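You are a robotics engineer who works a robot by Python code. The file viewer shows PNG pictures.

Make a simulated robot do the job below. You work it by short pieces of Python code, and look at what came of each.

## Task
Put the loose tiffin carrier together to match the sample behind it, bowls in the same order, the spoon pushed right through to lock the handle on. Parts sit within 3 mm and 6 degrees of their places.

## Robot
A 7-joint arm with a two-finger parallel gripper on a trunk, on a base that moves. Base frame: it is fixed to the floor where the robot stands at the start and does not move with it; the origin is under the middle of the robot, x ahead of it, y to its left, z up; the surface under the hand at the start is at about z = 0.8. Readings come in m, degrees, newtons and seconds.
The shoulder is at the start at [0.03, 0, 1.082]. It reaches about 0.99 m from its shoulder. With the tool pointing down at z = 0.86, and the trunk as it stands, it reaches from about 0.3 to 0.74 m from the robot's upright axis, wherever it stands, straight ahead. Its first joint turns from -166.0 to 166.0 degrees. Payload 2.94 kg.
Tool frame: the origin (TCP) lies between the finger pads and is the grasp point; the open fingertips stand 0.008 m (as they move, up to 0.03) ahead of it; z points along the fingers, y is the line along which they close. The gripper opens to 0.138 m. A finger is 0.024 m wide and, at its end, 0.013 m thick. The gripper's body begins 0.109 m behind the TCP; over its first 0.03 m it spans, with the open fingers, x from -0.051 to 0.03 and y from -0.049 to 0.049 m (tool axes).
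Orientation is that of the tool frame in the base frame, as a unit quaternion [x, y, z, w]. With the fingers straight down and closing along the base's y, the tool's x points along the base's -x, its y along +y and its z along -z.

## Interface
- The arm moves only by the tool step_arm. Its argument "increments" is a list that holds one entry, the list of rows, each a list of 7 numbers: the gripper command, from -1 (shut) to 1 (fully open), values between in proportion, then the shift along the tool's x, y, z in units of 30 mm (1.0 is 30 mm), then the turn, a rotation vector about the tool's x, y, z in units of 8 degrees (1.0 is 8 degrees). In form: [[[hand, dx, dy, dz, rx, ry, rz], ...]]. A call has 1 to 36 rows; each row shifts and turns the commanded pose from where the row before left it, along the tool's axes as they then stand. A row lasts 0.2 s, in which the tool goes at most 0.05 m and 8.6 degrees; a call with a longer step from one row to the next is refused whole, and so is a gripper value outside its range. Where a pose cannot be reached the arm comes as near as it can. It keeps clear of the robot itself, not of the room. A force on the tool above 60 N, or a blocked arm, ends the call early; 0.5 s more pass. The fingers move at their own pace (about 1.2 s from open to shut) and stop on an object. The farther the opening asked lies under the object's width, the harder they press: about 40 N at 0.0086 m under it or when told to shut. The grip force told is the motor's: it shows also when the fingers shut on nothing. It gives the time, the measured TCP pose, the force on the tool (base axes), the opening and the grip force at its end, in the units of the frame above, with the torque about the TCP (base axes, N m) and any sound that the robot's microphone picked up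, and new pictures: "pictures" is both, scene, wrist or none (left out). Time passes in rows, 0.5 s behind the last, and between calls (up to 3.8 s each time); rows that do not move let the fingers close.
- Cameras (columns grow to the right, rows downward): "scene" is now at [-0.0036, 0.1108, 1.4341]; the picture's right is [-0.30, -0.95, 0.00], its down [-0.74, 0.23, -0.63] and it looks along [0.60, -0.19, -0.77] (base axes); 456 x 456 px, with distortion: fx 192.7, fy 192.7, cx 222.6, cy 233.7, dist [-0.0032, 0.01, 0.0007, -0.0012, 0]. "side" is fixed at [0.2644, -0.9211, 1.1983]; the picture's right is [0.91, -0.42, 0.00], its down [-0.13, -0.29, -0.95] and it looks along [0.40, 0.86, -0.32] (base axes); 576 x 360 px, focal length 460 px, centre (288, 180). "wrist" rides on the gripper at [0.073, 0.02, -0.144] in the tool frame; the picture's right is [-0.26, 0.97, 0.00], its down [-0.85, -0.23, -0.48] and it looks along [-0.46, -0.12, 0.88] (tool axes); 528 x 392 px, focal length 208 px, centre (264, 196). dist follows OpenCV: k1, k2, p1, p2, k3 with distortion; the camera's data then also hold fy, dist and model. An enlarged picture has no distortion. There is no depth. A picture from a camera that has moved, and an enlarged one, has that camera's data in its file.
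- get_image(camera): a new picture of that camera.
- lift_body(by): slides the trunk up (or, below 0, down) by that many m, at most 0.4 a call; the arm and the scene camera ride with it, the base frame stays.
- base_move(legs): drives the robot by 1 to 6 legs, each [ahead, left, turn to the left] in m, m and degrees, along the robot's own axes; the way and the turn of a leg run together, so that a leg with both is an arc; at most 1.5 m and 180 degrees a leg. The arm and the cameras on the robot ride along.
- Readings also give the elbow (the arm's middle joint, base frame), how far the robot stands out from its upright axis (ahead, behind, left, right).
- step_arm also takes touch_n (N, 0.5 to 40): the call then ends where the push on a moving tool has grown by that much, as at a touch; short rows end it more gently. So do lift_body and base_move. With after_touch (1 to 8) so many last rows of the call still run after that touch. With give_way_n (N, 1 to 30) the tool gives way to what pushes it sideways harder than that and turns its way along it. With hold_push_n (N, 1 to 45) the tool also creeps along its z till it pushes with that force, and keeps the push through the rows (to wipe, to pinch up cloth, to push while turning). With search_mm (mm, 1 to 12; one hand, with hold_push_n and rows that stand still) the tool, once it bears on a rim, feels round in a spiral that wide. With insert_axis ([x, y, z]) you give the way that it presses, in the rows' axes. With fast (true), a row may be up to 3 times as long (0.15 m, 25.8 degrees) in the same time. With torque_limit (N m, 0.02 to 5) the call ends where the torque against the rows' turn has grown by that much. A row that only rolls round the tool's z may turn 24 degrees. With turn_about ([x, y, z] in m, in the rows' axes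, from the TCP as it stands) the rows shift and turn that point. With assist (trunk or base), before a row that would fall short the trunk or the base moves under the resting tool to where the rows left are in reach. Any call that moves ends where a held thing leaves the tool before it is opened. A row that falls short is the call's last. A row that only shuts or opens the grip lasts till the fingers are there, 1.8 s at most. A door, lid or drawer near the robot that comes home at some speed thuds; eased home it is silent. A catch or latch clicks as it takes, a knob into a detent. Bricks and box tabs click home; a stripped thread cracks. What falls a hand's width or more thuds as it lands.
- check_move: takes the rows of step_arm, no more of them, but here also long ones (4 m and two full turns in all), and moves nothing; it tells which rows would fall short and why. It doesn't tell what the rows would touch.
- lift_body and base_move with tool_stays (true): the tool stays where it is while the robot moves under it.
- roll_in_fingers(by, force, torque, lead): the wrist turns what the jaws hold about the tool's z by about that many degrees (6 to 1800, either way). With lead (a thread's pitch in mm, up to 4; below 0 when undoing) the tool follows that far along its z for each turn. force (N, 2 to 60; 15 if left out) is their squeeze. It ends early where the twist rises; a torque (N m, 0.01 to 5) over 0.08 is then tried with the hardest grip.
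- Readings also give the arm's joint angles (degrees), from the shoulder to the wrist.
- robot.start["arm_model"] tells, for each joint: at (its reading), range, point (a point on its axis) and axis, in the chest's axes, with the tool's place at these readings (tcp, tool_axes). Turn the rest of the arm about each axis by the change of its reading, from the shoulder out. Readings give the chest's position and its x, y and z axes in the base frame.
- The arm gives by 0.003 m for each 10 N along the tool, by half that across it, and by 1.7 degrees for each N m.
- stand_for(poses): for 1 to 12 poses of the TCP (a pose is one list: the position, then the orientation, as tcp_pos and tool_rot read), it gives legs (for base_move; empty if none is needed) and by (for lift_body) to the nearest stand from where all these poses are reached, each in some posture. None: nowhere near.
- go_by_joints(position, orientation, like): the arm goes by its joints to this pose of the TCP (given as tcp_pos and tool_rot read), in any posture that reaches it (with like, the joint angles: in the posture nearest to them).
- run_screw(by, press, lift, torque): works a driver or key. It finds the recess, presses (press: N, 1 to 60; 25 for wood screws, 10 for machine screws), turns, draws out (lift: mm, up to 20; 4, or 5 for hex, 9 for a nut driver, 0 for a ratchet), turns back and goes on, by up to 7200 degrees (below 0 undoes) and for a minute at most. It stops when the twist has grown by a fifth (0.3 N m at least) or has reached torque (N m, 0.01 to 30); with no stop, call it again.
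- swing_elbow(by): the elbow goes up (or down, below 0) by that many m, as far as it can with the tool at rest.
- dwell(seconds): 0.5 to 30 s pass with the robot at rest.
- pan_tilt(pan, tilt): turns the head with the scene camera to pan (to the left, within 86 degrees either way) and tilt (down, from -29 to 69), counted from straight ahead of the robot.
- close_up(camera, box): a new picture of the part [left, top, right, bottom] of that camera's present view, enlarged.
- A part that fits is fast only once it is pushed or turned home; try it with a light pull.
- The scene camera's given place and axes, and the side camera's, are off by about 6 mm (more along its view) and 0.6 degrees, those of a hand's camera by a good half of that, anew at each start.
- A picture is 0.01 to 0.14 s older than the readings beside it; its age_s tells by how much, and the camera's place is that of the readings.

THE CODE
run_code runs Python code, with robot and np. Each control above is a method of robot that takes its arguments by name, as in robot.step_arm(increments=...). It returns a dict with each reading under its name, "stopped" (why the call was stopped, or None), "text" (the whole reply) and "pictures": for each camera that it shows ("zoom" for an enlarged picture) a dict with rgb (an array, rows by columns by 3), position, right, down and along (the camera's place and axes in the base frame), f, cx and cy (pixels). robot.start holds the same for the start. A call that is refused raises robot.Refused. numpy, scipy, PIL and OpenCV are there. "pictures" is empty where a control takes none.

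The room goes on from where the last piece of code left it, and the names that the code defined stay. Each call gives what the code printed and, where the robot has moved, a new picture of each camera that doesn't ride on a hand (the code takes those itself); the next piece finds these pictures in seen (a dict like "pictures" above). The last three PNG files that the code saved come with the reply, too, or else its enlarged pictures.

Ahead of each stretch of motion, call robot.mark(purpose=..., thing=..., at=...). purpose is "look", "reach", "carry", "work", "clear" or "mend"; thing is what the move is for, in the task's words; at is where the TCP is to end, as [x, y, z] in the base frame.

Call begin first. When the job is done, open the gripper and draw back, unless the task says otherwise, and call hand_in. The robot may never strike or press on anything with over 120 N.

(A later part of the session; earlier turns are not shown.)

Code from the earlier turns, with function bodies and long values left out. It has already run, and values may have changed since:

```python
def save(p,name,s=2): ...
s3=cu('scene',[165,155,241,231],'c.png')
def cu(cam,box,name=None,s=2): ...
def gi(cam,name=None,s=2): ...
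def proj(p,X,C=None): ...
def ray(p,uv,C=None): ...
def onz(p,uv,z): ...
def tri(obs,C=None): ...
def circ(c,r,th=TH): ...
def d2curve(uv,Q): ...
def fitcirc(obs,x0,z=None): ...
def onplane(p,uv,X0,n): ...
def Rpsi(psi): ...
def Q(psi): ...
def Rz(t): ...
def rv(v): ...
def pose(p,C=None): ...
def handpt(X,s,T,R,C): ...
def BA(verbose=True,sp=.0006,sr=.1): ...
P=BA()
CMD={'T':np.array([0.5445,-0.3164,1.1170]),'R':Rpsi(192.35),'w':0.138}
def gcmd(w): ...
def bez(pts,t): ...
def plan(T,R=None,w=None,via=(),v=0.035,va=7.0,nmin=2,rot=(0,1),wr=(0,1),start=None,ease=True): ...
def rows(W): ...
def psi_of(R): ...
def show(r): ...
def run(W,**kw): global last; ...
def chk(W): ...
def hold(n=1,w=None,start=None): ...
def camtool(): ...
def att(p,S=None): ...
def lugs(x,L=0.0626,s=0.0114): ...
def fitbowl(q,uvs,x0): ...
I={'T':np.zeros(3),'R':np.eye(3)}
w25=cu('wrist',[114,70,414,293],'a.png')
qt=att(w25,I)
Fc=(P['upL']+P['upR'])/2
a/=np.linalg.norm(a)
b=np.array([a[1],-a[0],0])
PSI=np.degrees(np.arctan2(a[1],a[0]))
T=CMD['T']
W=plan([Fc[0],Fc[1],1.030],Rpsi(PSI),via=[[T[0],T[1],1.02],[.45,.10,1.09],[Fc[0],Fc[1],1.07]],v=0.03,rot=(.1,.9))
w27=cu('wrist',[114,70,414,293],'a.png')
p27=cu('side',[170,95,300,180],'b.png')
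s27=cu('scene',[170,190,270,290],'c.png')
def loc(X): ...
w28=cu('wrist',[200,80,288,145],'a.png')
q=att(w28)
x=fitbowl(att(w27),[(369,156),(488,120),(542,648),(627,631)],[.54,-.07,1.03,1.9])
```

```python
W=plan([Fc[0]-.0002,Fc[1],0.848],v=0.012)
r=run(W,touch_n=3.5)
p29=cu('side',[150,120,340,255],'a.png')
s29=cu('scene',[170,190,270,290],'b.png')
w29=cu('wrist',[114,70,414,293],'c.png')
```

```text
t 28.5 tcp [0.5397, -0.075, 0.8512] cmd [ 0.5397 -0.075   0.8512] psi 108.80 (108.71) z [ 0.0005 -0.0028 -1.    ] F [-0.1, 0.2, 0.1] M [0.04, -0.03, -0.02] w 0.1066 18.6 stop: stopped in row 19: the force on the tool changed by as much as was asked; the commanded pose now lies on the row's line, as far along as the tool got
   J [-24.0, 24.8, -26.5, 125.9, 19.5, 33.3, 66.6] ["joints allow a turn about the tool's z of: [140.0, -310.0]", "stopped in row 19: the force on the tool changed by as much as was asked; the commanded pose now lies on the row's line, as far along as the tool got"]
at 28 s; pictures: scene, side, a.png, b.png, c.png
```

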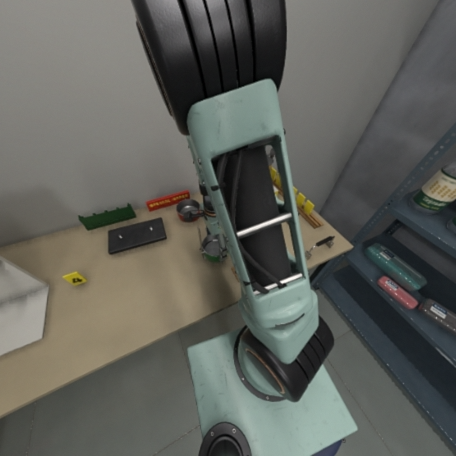

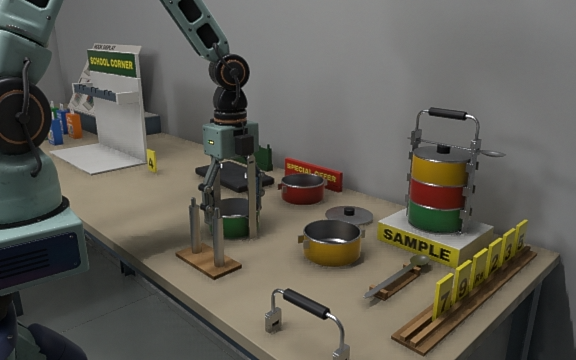

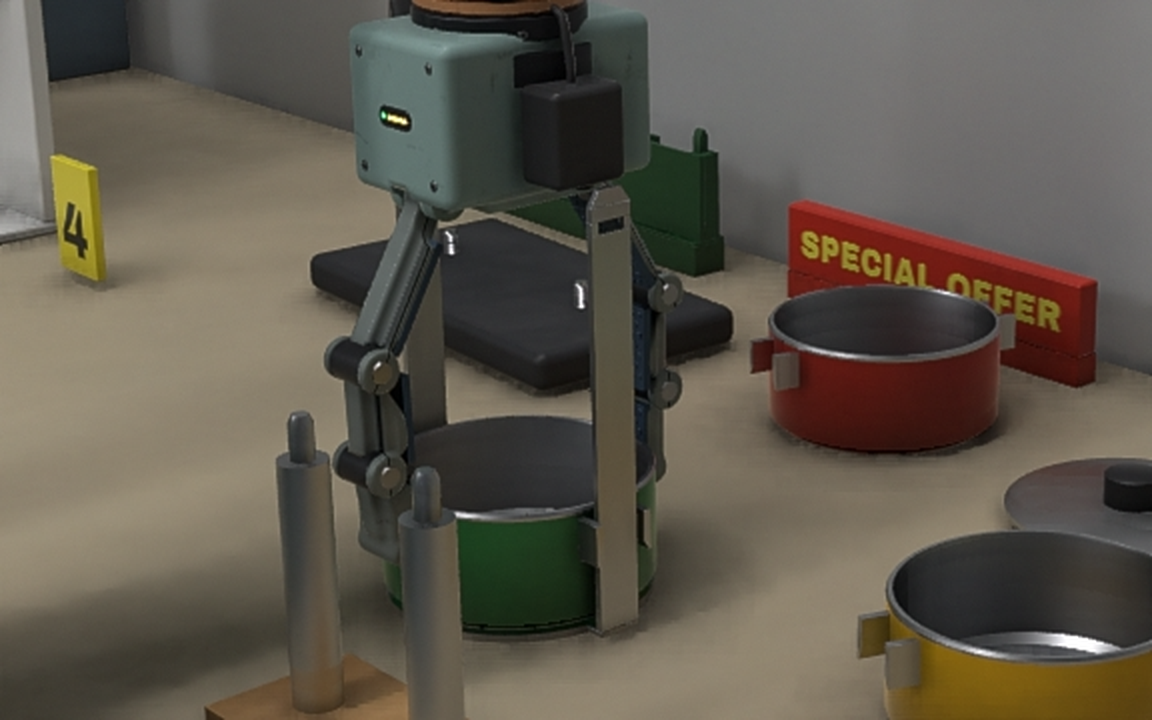

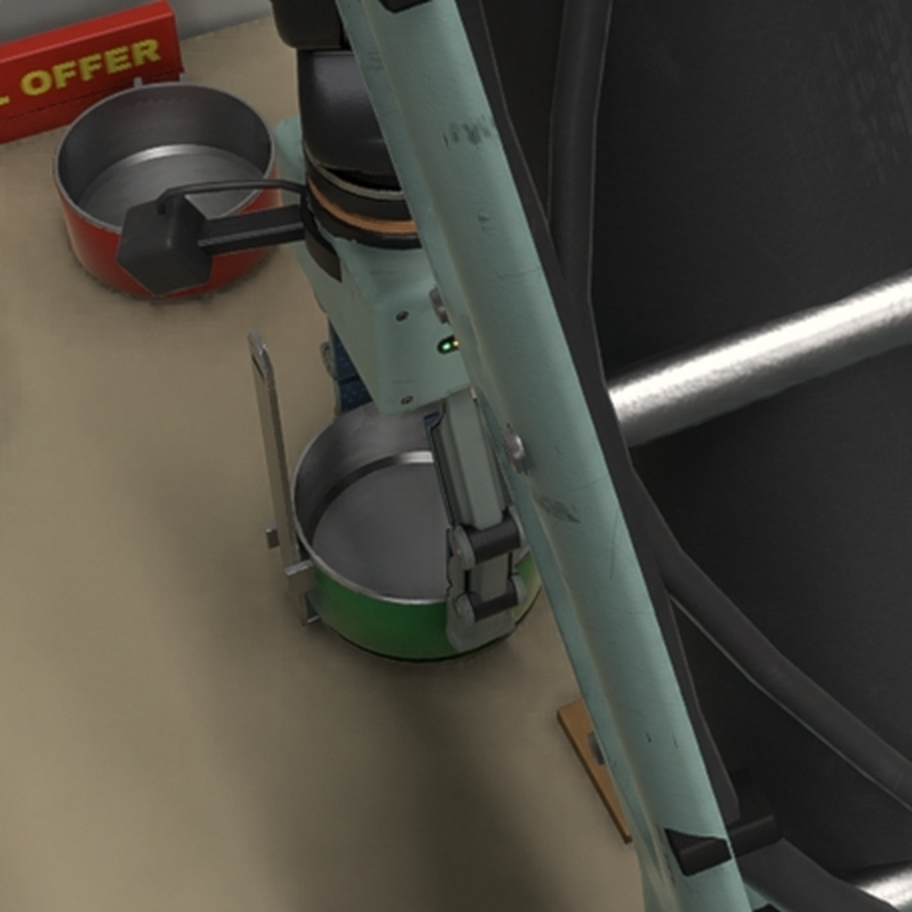

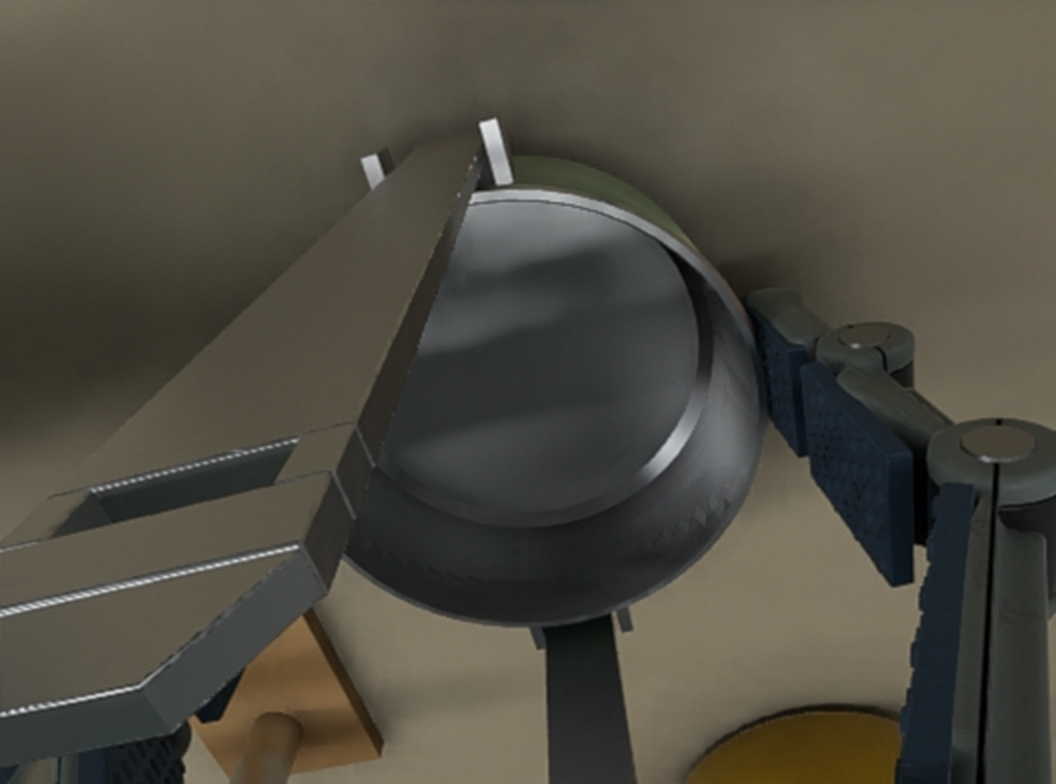

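```python
CMD['T']=np.array([Fc[0]-.0002,Fc[1],0.8506])
L=np.array([onz(s3,uv,.8433) for uv in [(315,534),(373,519),(233,347),(287,335)]]); Rc=L.mean(0); d=L[:2].mean(0)-L[2:].mean(0); Rpsi_red=np.degrees(np.arctan2(d[1],d[0]))%360; print(Rc,Rpsi_red)
robot.mark(purpose='clear',thing='green bowl',at=[float(Fc[0]),float(Fc[1]),0.99])
W=hold(2,0.138)
W+=plan([CMD['T'][0],CMD['T'][1],0.99],v=0.035,start=W[-1])
r=run(W)
robot.mark(purpose='reach',thing='red bowl',at=[float(Rc[0]),float(Rc[1]),0.846])
W=plan([Rc[0],Rc[1],0.89],Rpsi(Rpsi_red),via=[[.58,-.06,1.04],[Rc[0],Rc[1],1.04]],rot=(.08,.95),va=8)
print(np.array([p['T'] for p in W]))
chk(W)
r=run(W)
w30=cu('wrist',[114,70,414,293],'a.png')
```

```text
[0.7535 0.0305 0.8433] 183.3821148735204
t 31.1 tcp [0.5397, -0.0745, 0.9924] cmd [ 0.54   -0.0755  0.99  ] psi 108.80 (108.71) z [ 0.0005 -0.0028 -1.    ] F [0.4, -0.9, -0.1] M [0.0, 0.0, -0.01] w 0.1378 0.1 stop: None
   J [-31.7, 7.7, -33.0, 118.5, 4.8, 55.1, 79.7] ["joints allow a turn about the tool's z of: [150.0, -250.0]"]
[[ 0.5431 -0.0742  0.9935]
 [ 0.5538 -0.0696  1.0022]
 [ 0.5738 -0.0603  1.0119]
 [ 0.5993 -0.0479  1.0182]
 [ 0.6253 -0.0351  1.0199]
 [ 0.6512 -0.0221  1.0173]
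 [ 0.6763 -0.0093  1.0104]
 [ 0.6999  0.0028  0.9987]
 [ 0.7208  0.0135  0.9816]
 [ 0.7372  0.022   0.9593]
 [ 0.748   0.0276  0.933 ]
 [ 0.7525  0.03    0.9093]
 [ 0.7535  0.0305  0.8948]
 [ 0.7535  0.0305  0.89  ]]
14 rows; every row is in reach
t 34.2 tcp [0.7533, 0.0324, 0.8891] cmd [0.7535 0.0305 0.89  ] psi 183.09 (183.38) z [ 0.0021 -0.0039 -1.    ] F [0.1, -0.1, -0.1] M [0.01, -0.03, 0.0] w 0.1378 0.1 stop: None
   J [-12.9, 48.8, -12.2, 70.0, 10.1, 62.2, 9.4] ["joints allow a turn about the tool's z of: [180.0, -210.0]"]
at 34 s; pictures: scene, side, a.png
```

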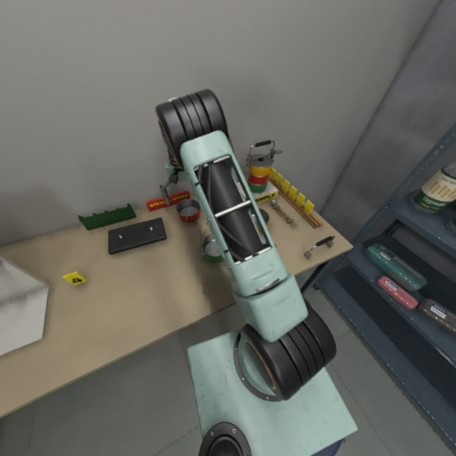

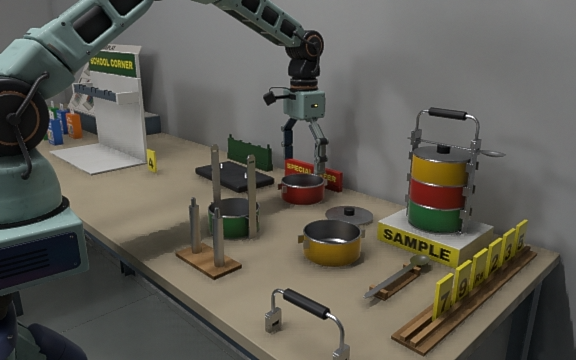

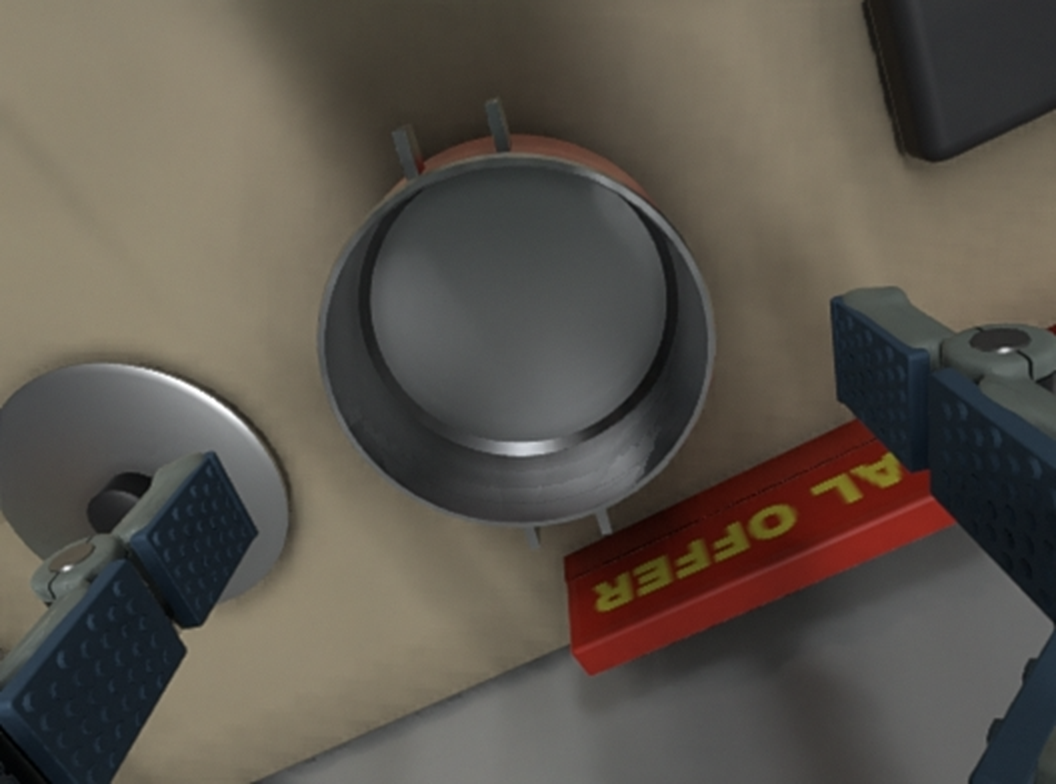

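```python
x=fitbowl(att(w30),[(399,130),(491,101),(537,548),(609,532)],[.75,.03,.843,3.2])
print(CMD['R'].T@(x[:3]-CMD['T']))
print('sign',[CMD['R'].T@(onz(att(w30),uv,.80)-CMD['T']) for uv in [(565,557),(858,420)]])
```

```text
bowl [0.7525 0.0298 0.845 ] 183.79198332059295 [-0.8 -0.1  0.7  0.3  0.4 -0.1 -0.3 -0.1]
[ 0.0011 -0.0007  0.045 ]
sign [array([-0.1013, -0.0102,  0.09  ]), array([-0.0697,  0.1037,  0.09  ])]
at 34 s; pictures: none, as the robot has not moved
```

```python
def grab(x):
    W=plan([x[0],x[1],0.846],Rpsi(np.degrees(x[3])),v=0.015)
    W+=hold(1,0.126,W[-1])+hold(1,0.114,W[-1])+hold(1,0.110,W[-1])+hold(1,0.106,W[-1])
    W+=plan(W[-1]['T']+[0,0,0.0015],w=0.102,nmin=1,start=W[-1])
    W+=hold(1,None,W[-1])
    return run(W)
r=grab(x)
w31=cu('wrist',[114,70,414,293],'a.png')
p31=cu('side',[180,130,350,245],'b.png')
print(proj(p31,P['upL']),proj(p31,P['upR']))
```

```text
t 37.3 tcp [0.7515, 0.0299, 0.846] cmd [0.7525 0.0298 0.8475] psi 183.44 (183.79) z [ 0.0021 -0.0019 -1.    ] F [1.0, -0.1, -1.5] M [-0.01, -0.04, 0.01] w 0.1065 18.6 stop: None
   J [-12.4, 51.8, -11.4, 72.0, 10.5, 57.2, 8.4] ["joints allow a turn about the tool's z of: [190.0, -210.0]"]
[261.0922  89.0359] [487.272  155.7445]
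at 37 s; pictures: scene, side, a.png, b.png
```

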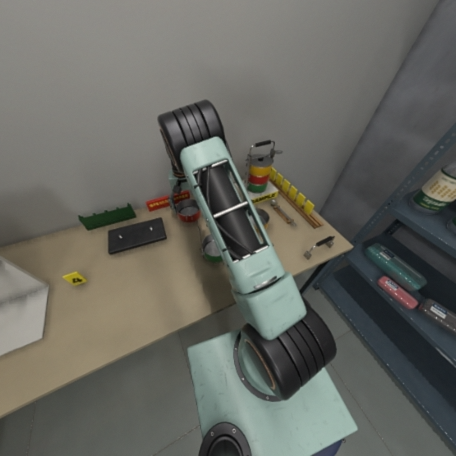

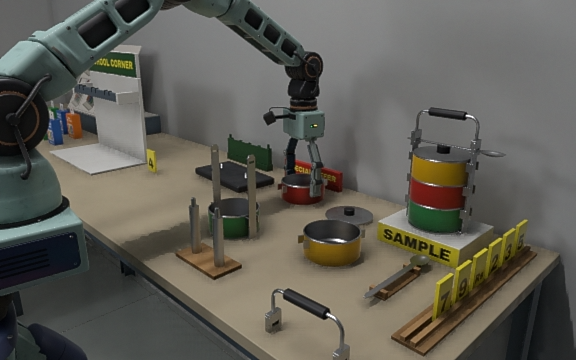

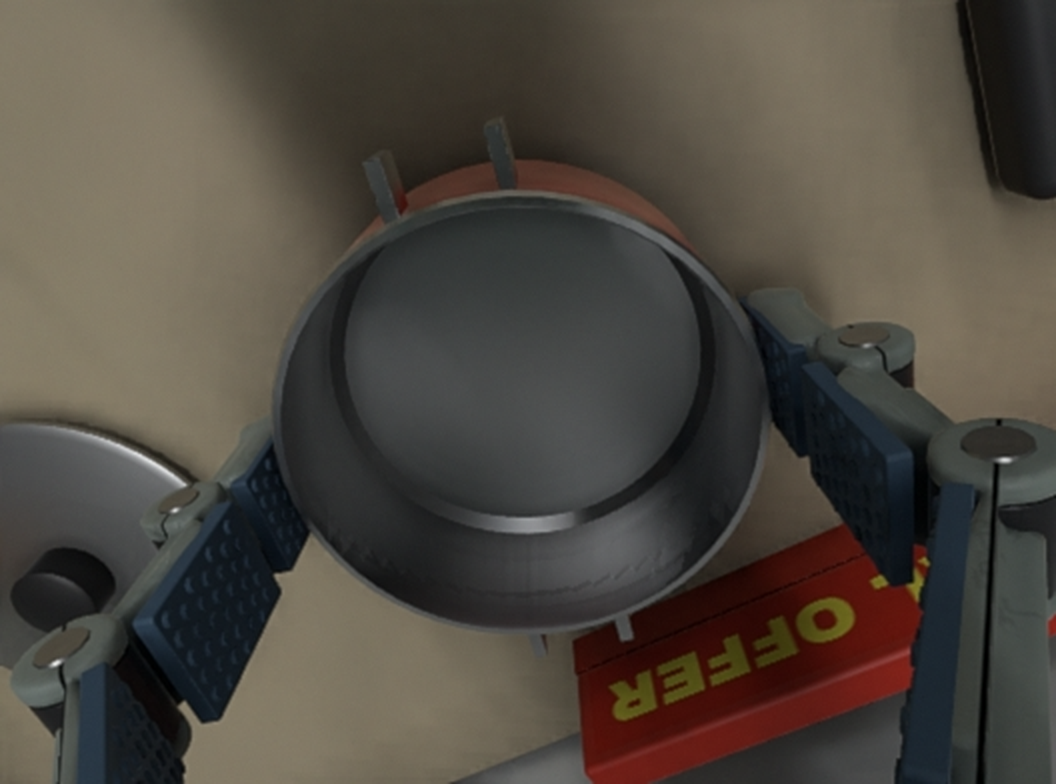

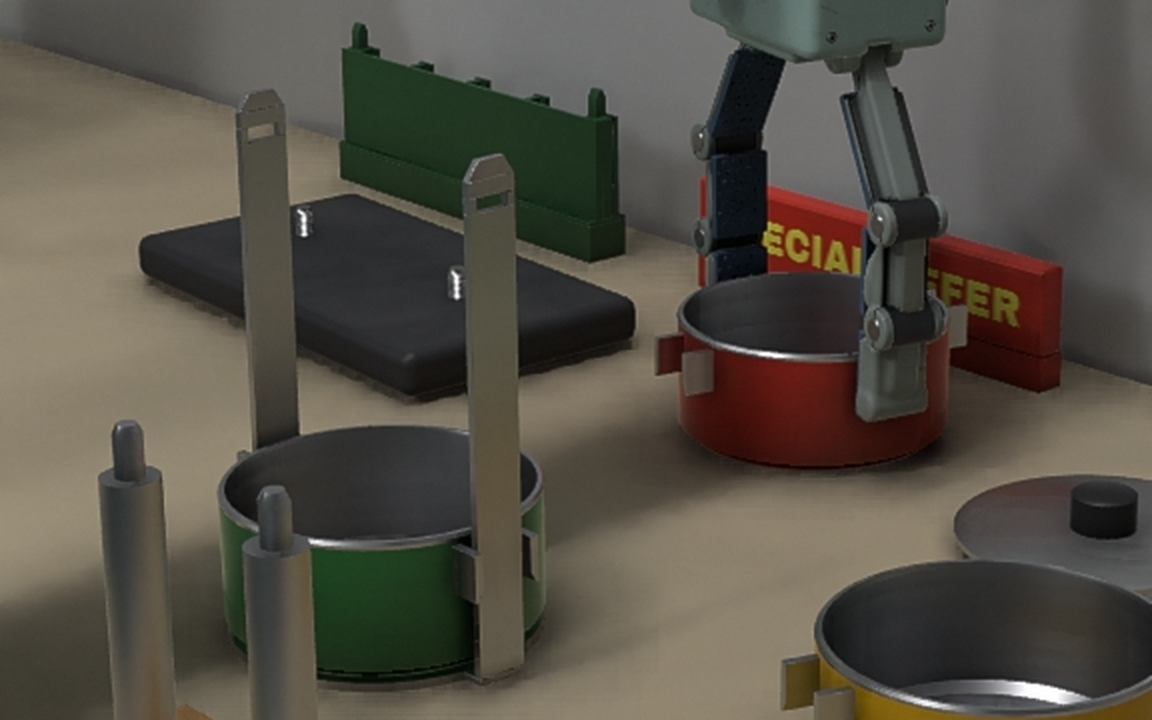

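```python
x=fitbowl(att(w31),[(371,158),(493,124),(541,656),(627,639)],[.75,.03,.843,3.2])
off=CMD['R'].T@(x[:3]-CMD['T']); dpsi=np.degrees(x[3])-psi_of(CMD['R']); print(off,dpsi)
Rt=Rpsi(PSI-dpsi); Tt=Fc-Rt@(off*[1,1,0]); Tt[2]=1.030
robot.mark(purpose='carry',thing='red bowl',at=[float(Tt[0]),float(Tt[1]),0.895])
T=CMD['T']
W=plan(Tt,Rt,via=[[T[0],T[1],1.02],[.68,0.0,1.09],[Tt[0],Tt[1],1.07]],v=0.03,rot=(.12,.95),va=8)
print(np.array([p['T'] for p in W]))
r=run(W)
w32=cu('wrist',[200,80,288,145],'a.png')
p32=cu('side',[170,95,300,180],'b.png')
q=att(w32); print(proj(q,P['upL']))
```

```text
bowl [0.7525 0.03   0.8474] 183.37946253635116 [ 0.   0.4  0.  -0.3 -0.3 -0.2  0.2  0.1]
[-0.      0.0002  0.0001] -0.41252078424179217
[[ 0.7525  0.0297  0.8525]
 [ 0.7521  0.0296  0.8674]
 [ 0.7504  0.0289  0.8922]
 [ 0.7462  0.0271  0.9218]
 [ 0.7392  0.024   0.9506]
 [ 0.7286  0.0191  0.9781]
 [ 0.7139  0.0123  1.0032]
 [ 0.6952  0.0034  1.0246]
 [ 0.673  -0.0074  1.0413]
 [ 0.6483 -0.0196  1.0528]
 [ 0.6222 -0.0327  1.059 ]
 [ 0.5957 -0.0463  1.0602]
 [ 0.5695 -0.0599  1.0557]
 [ 0.5493 -0.0705  1.046 ]
 [ 0.5408 -0.0751  1.0349]
 [ 0.54   -0.0755  1.03  ]]
t 40.9 tcp [0.5398, -0.0758, 1.0317] cmd [ 0.54   -0.0755  1.03  ] psi 109.06 (109.12) z [-0.0007 -0.0044 -1.    ] F [0.0, 0.6, -1.0] M [0.0, -0.01, -0.01] w 0.1065 18.1 stop: None
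   J [-30.5, 4.3, -31.2, 114.6, 2.3, 61.8, 81.5] ["joints allow a turn about the tool's z of: [90.0, -250.0]"]
[547.3996 335.2975]
at 41 s; pictures: scene, side, a.png, b.png
```

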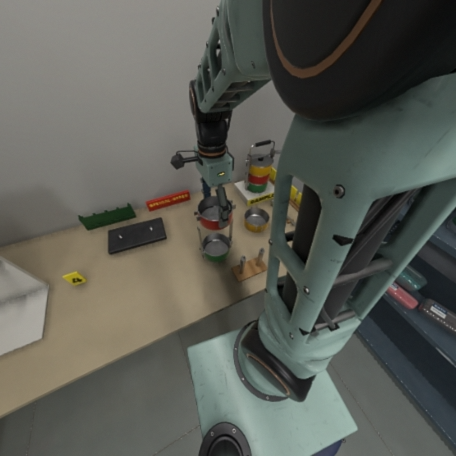

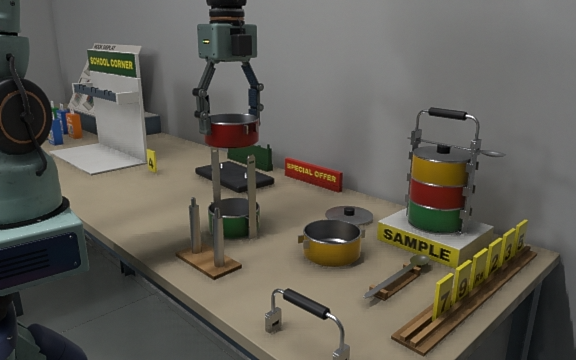

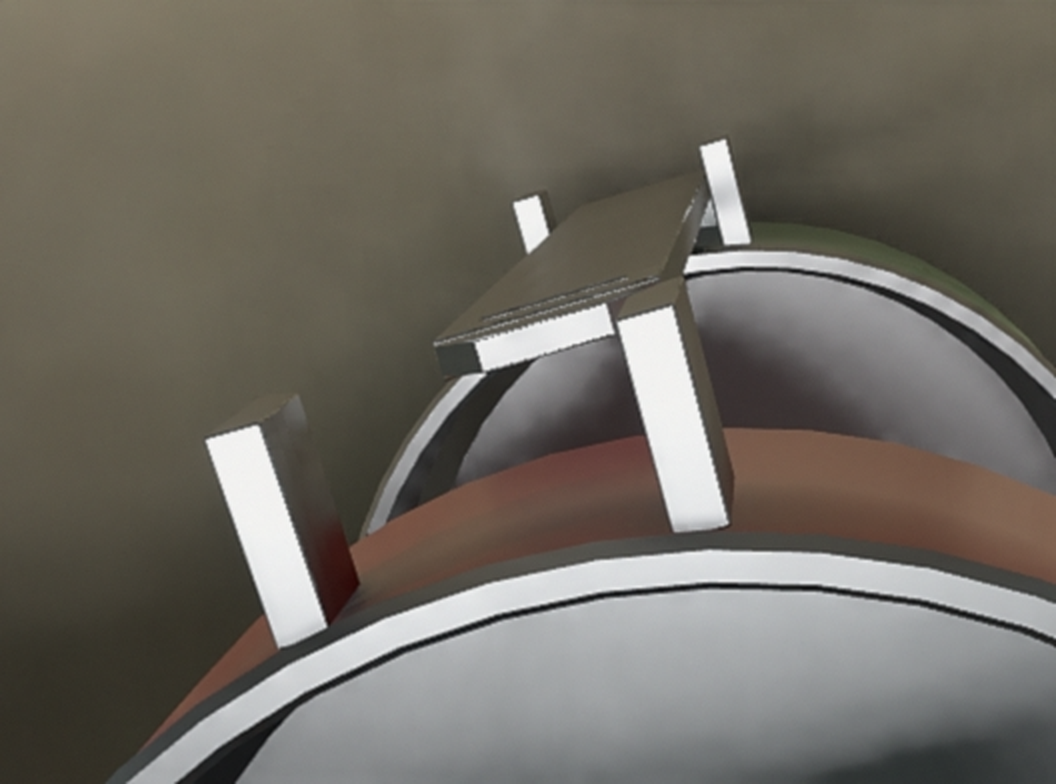

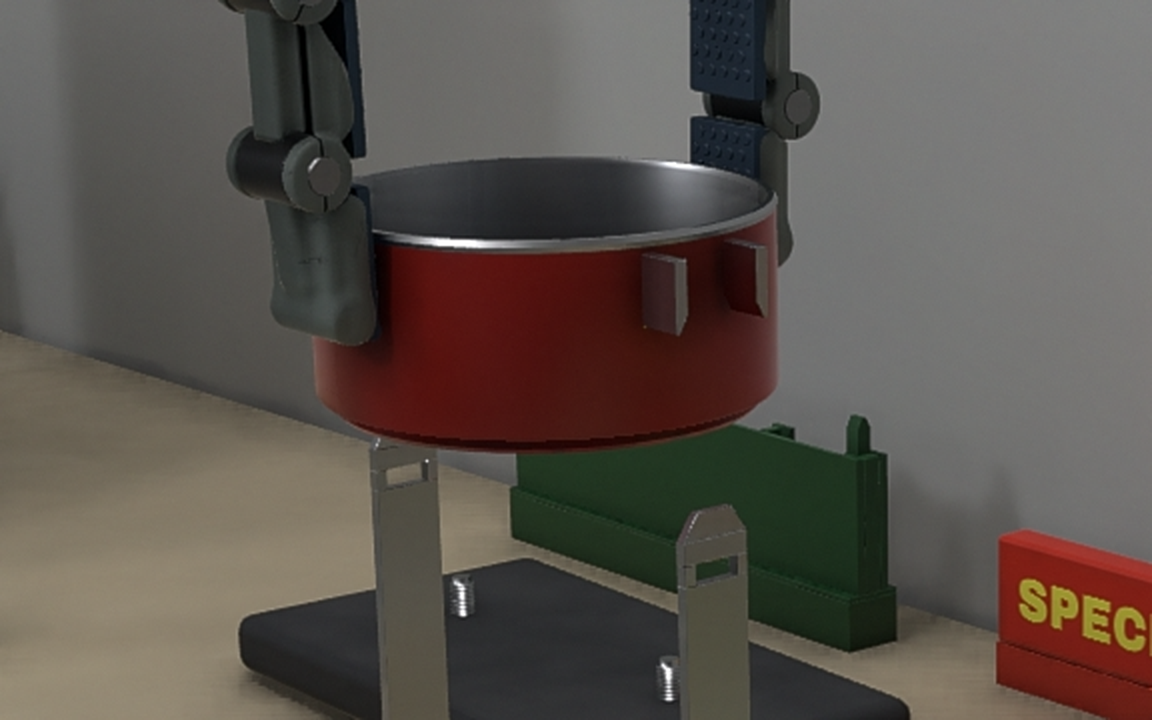

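```python
W=plan([Tt[0]-.0002,Tt[1]+.0002,0.888],v=0.012)
r=run(W,touch_n=4)
p33=cu('side',[170,140,320,245],'a.png')
w33=cu('wrist',[114,70,414,293],'b.png')
p34=cu('side',[360,140,510,245],'c.png')
```

```text
t 47.4 tcp [0.5409, -0.074, 0.8931] cmd [ 0.5409 -0.074   0.8931] psi 109.22 (109.12) z [-0.0012 -0.0016 -1.    ] F [-0.1, -0.6, 0.4] M [0.01, -0.02, 0.04] w 0.1065 18.5 stop: stopped in row 15: the force on the tool changed by as much as was asked; the commanded pose now lies on the row's line, as far along as the tool got
   J [-27.3, 19.3, -29.8, 124.5, 14.7, 39.6, 70.6] ["joints allow a turn about the tool's z of: [140.0, -310.0]", "stopped in row 15: the force on the tool changed by as much as was asked; the commanded pose now lies on the row's line, as far along as the tool got"]
at 47 s; pictures: scene, side, a.png, b.png, c.png
```

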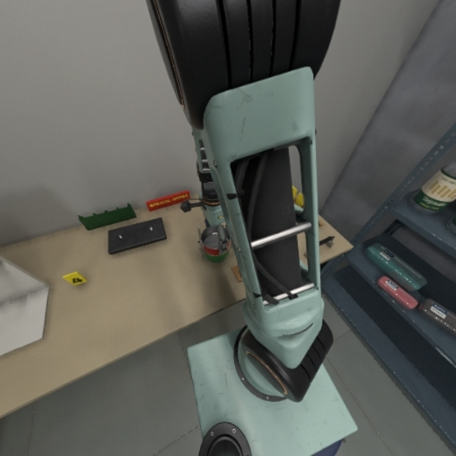

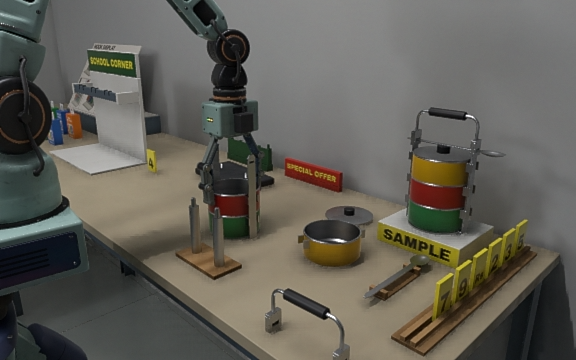

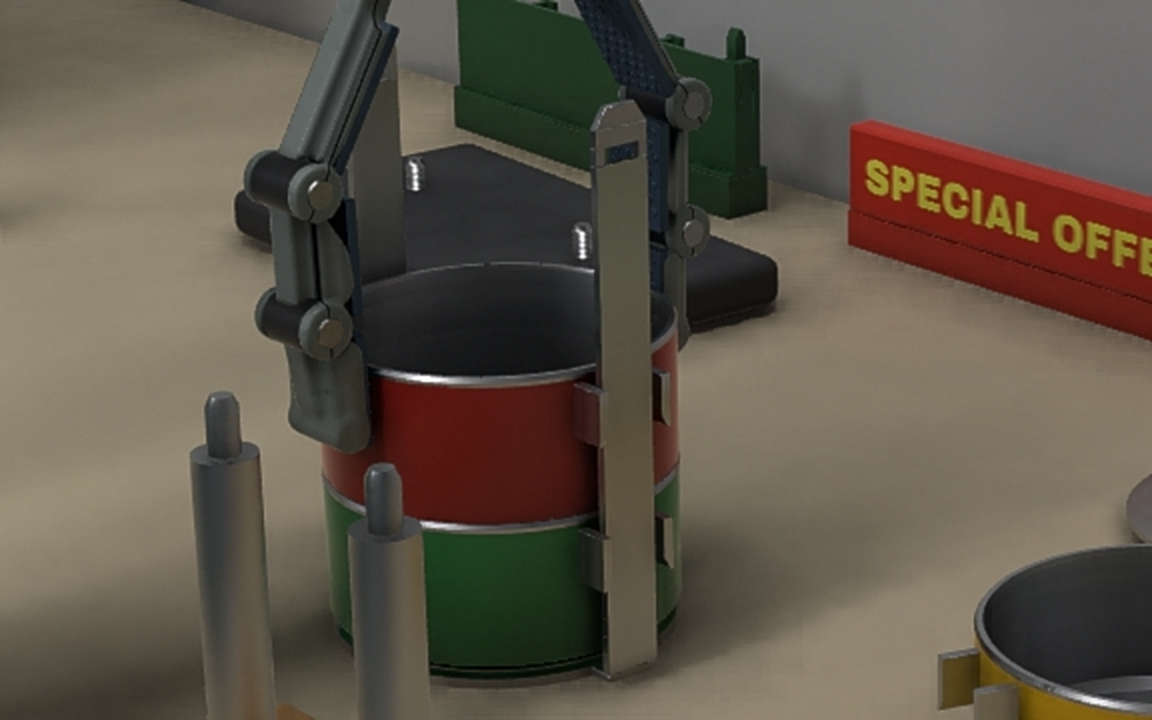

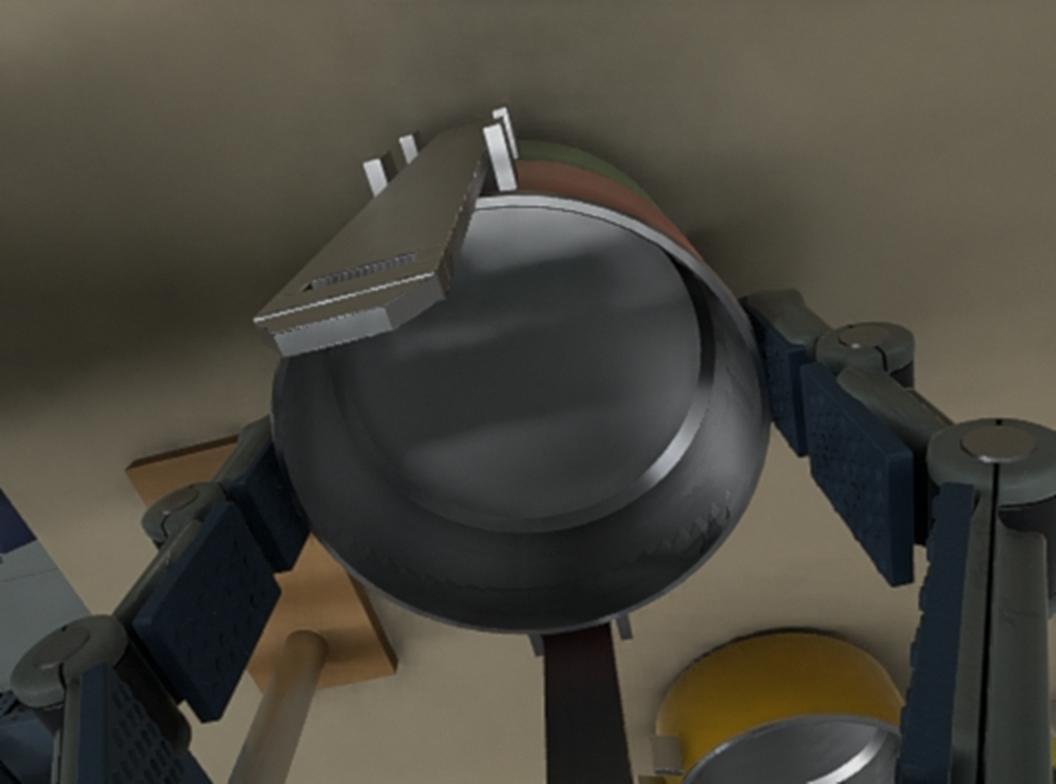

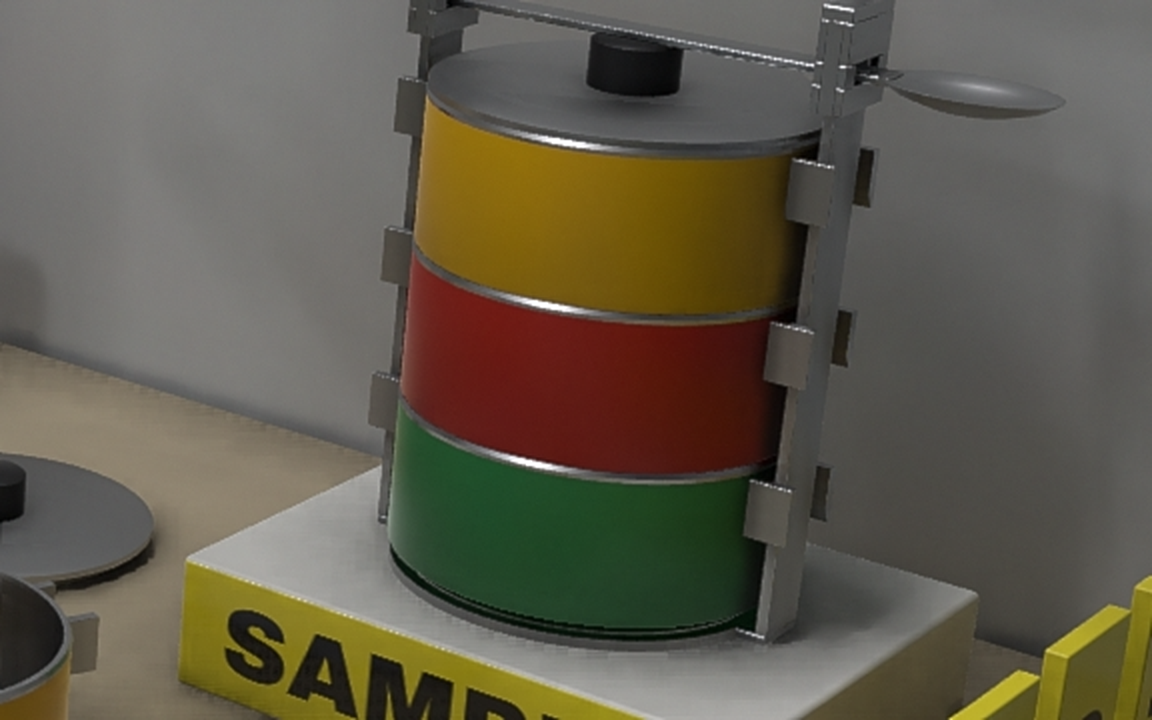

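```python
CMD['T']=np.array([Tt[0]-.0002,Tt[1]+.0002,0.8930])
Yc=(P['yl1']+P['yl3'])/2; d=P['yl2']-P['yl3']; psiY=np.degrees(np.arctan2(d[1],d[0]))%360; print(Yc,psiY)
robot.mark(purpose='clear',thing='red bowl',at=[float(Fc[0]),float(Fc[1]),0.99])
W=hold(2,0.138)
W+=plan([CMD['T'][0],CMD['T'][1],0.992],v=0.035,start=W[-1])
r=run(W)
robot.mark(purpose='reach',thing='yellow bowl',at=[float(Yc[0]),float(Yc[1]),0.846])
W=plan([Yc[0],Yc[1],0.89],Rpsi(psiY),via=[[.575,-.11,1.04],[Yc[0],Yc[1],1.04]],rot=(.08,.95),va=8)
r=run(W)
w40=cu('wrist',[114,70,414,293],'a.png'); S7=dict(CMD)
```

```text
[ 0.667  -0.2571  0.8433] 177.22878182488344
t 49.9 tcp [0.538, -0.0728, 0.9923] cmd [ 0.5398 -0.0753  0.992 ] psi 109.22 (109.12) z [-0.0012 -0.0016 -1.    ] F [0.7, -0.2, 0.4] M [0.04, -0.01, 0.01] w 0.1381 0.2 stop: None
   J [-31.7, 7.7, -32.8, 118.5, 4.9, 55.1, 79.5] ["joints allow a turn about the tool's z of: [150.0, -250.0]"]
t 53.0 tcp [0.6656, -0.259, 0.8883] cmd [ 0.667  -0.2571  0.89  ] psi 177.25 (177.23) z [-0.006   0.0001 -1.    ] F [0.2, 0.2, -0.2] M [0.0, 0.04, -0.02] w 0.1381 0.0 stop: None
   J [7.3, 34.4, -21.4, 98.9, 15.7, 49.7, -20.5] ["joints allow a turn about the tool's z of: [230.0, -210.0]"]
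at 53 s; pictures: scene, side, a.png
```

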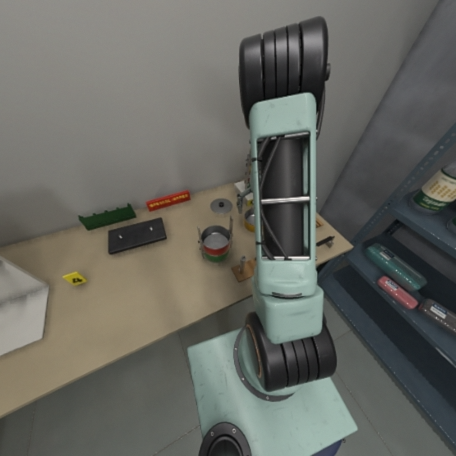

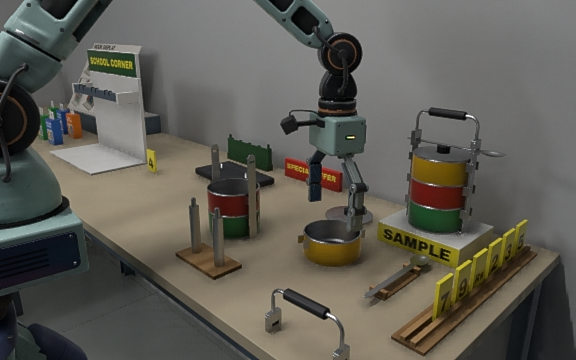

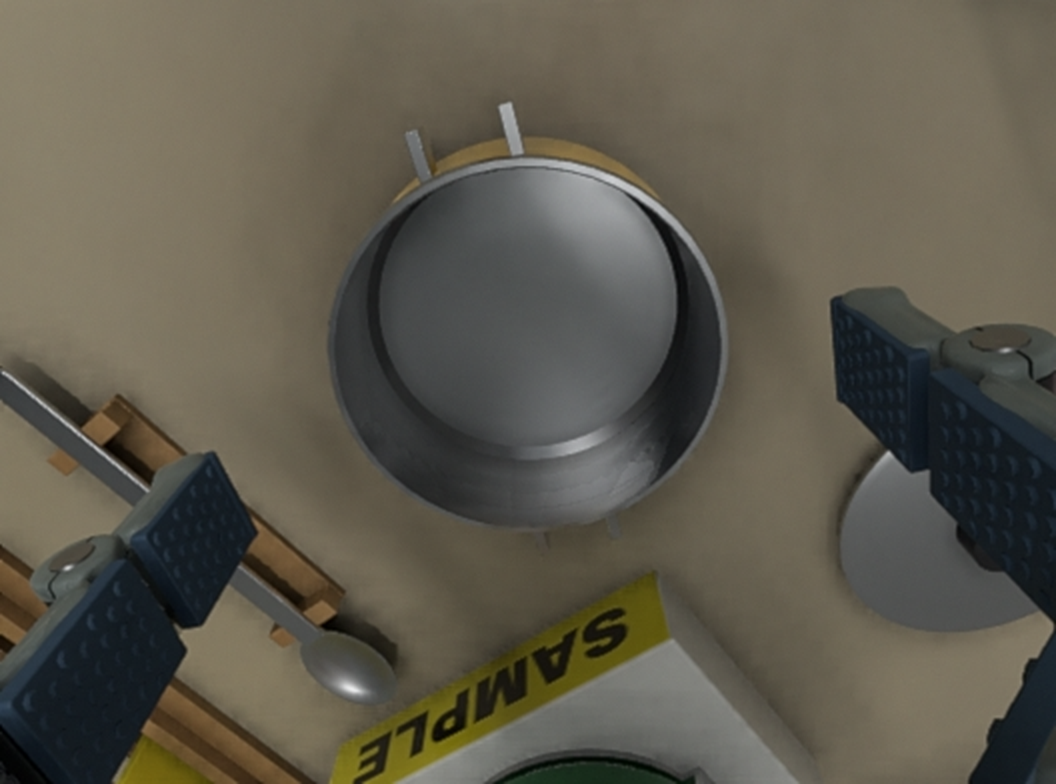

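```python
x=fitbowl(att(w40),[(411,132),(505,104),(545,552),(617,537)],[.667,-.257,.843,3.1])
print(CMD['R'].T@(x[:3]-CMD['T']))
w40b=cu('wrist',[90,150,250,285]); 
assert np.linalg.norm(x[:2]-CMD['T'][:2])<0.004
r=grab(x)
w41=cu('wrist',[114,70,414,293],'a.png')
```

```text
bowl [ 0.6672 -0.2553  0.8465] 177.28547712933704 [-0.3  0.1  0.3 -0.   0.1  0.3 -0.1 -0.3]
[-0.0001  0.0018  0.0435]
t 56.1 tcp [0.6673, -0.2563, 0.8455] cmd [ 0.6672 -0.2553  0.8475] psi 177.14 (177.29) z [-0.006   0.0001 -1.    ] F [-0.3, -0.2, -1.1] M [-0.02, 0.01, -0.01] w 0.1064 18.9 stop: None
   J [7.2, 39.0, -21.2, 99.8, 18.8, 44.9, -22.4] ["joints allow a turn about the tool's z of: [230.0, -210.0]"]
at 56 s; pictures: scene, side, a.png
```

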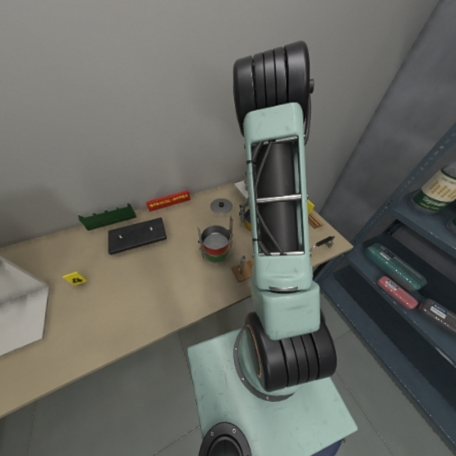

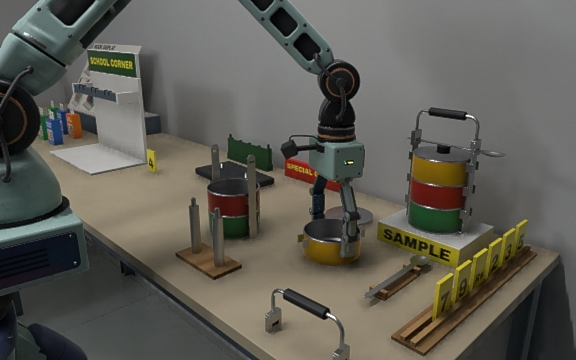

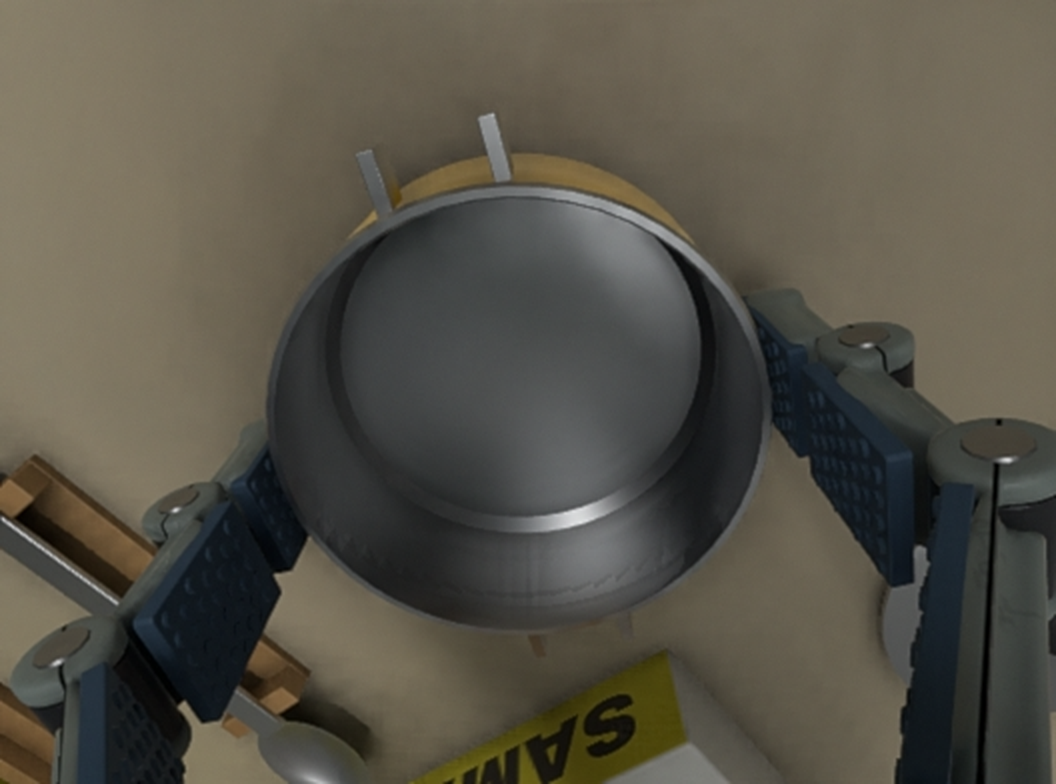

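```python
x=fitbowl(att(w41),[(364,152),(486,115),(541,656),(628,638)],[.667,-.257,.843,3.1])
off=CMD['R'].T@(x[:3]-CMD['T']); dpsi=np.degrees(x[3])-psi_of(CMD['R']); print(off,dpsi)
Rt=Rpsi(PSI-dpsi); Tt=Fc-Rt@(off*[1,1,0]); Tt[2]=1.028
robot.mark(purpose='carry',thing='yellow bowl',at=[float(Tt[0]),float(Tt[1]),0.936])
T=CMD['T']
W=plan(Tt,Rt,via=[[T[0],T[1],1.03],[.65,-.22,1.10],[Tt[0],Tt[1],1.07]],v=0.03,rot=(.12,.95),va=8)
print(np.array([np.r_[p['T'],np.linalg.norm((p['T']-P['upR'])[:2])] for p in W]))
r=run(W)
w42=cu('wrist',[200,80,288,145],'a.png')
p42=cu('side',[170,95,300,180],'b.png')
q=att(w42); print(proj(q,P['upL']))
```

```text
bowl [ 0.6656 -0.2551  0.8489] 177.33876508211418 [-0.7 -0.1  0.6  0.3 -0.1 -0.4  0.2  0.1]
[ 0.0015  0.0001 -0.0014] 0.053287952777139935
[[ 0.6672 -0.2552  0.8525  0.1651]
 [ 0.6671 -0.2551  0.8674  0.165 ]
 [ 0.6666 -0.2543  0.8923  0.1641]
 [ 0.6654 -0.2521  0.922   0.1616]
 [ 0.663  -0.2481  0.9515  0.1571]
 [ 0.6589 -0.2415  0.9803  0.1494]
 [ 0.6521 -0.2311  1.0074  0.1371]
 [ 0.642  -0.2161  1.031   0.1193]
 [ 0.6284 -0.1965  1.0489  0.0958]
 [ 0.6123 -0.1739  1.0596  0.0688]
 [ 0.595  -0.15    1.0639  0.041 ]
 [ 0.5774 -0.126   1.0625  0.0191]
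 [ 0.5601 -0.1027  1.0556  0.0279]
 [ 0.5468 -0.0851  1.0443  0.047 ]
 [ 0.5412 -0.0777  1.0329  0.0558]
 [ 0.5406 -0.0769  1.028   0.0566]]
t 59.6 tcp [0.5403, -0.0759, 1.0257] cmd [ 0.5406 -0.0769  1.028 ] psi 108.55 (108.66) z [ 0.  0. -1.] F [0.2, 0.4, -1.8] M [0.05, -0.02, 0.01] w 0.1064 18.8 stop: None
   J [-29.3, 4.9, -30.2, 115.2, 2.8, 60.7, 81.6] ["joints allow a turn about the tool's z of: [90.0, -250.0]"]
[531.2692 317.7156]
at 60 s; pictures: scene, side, a.png, b.png
```

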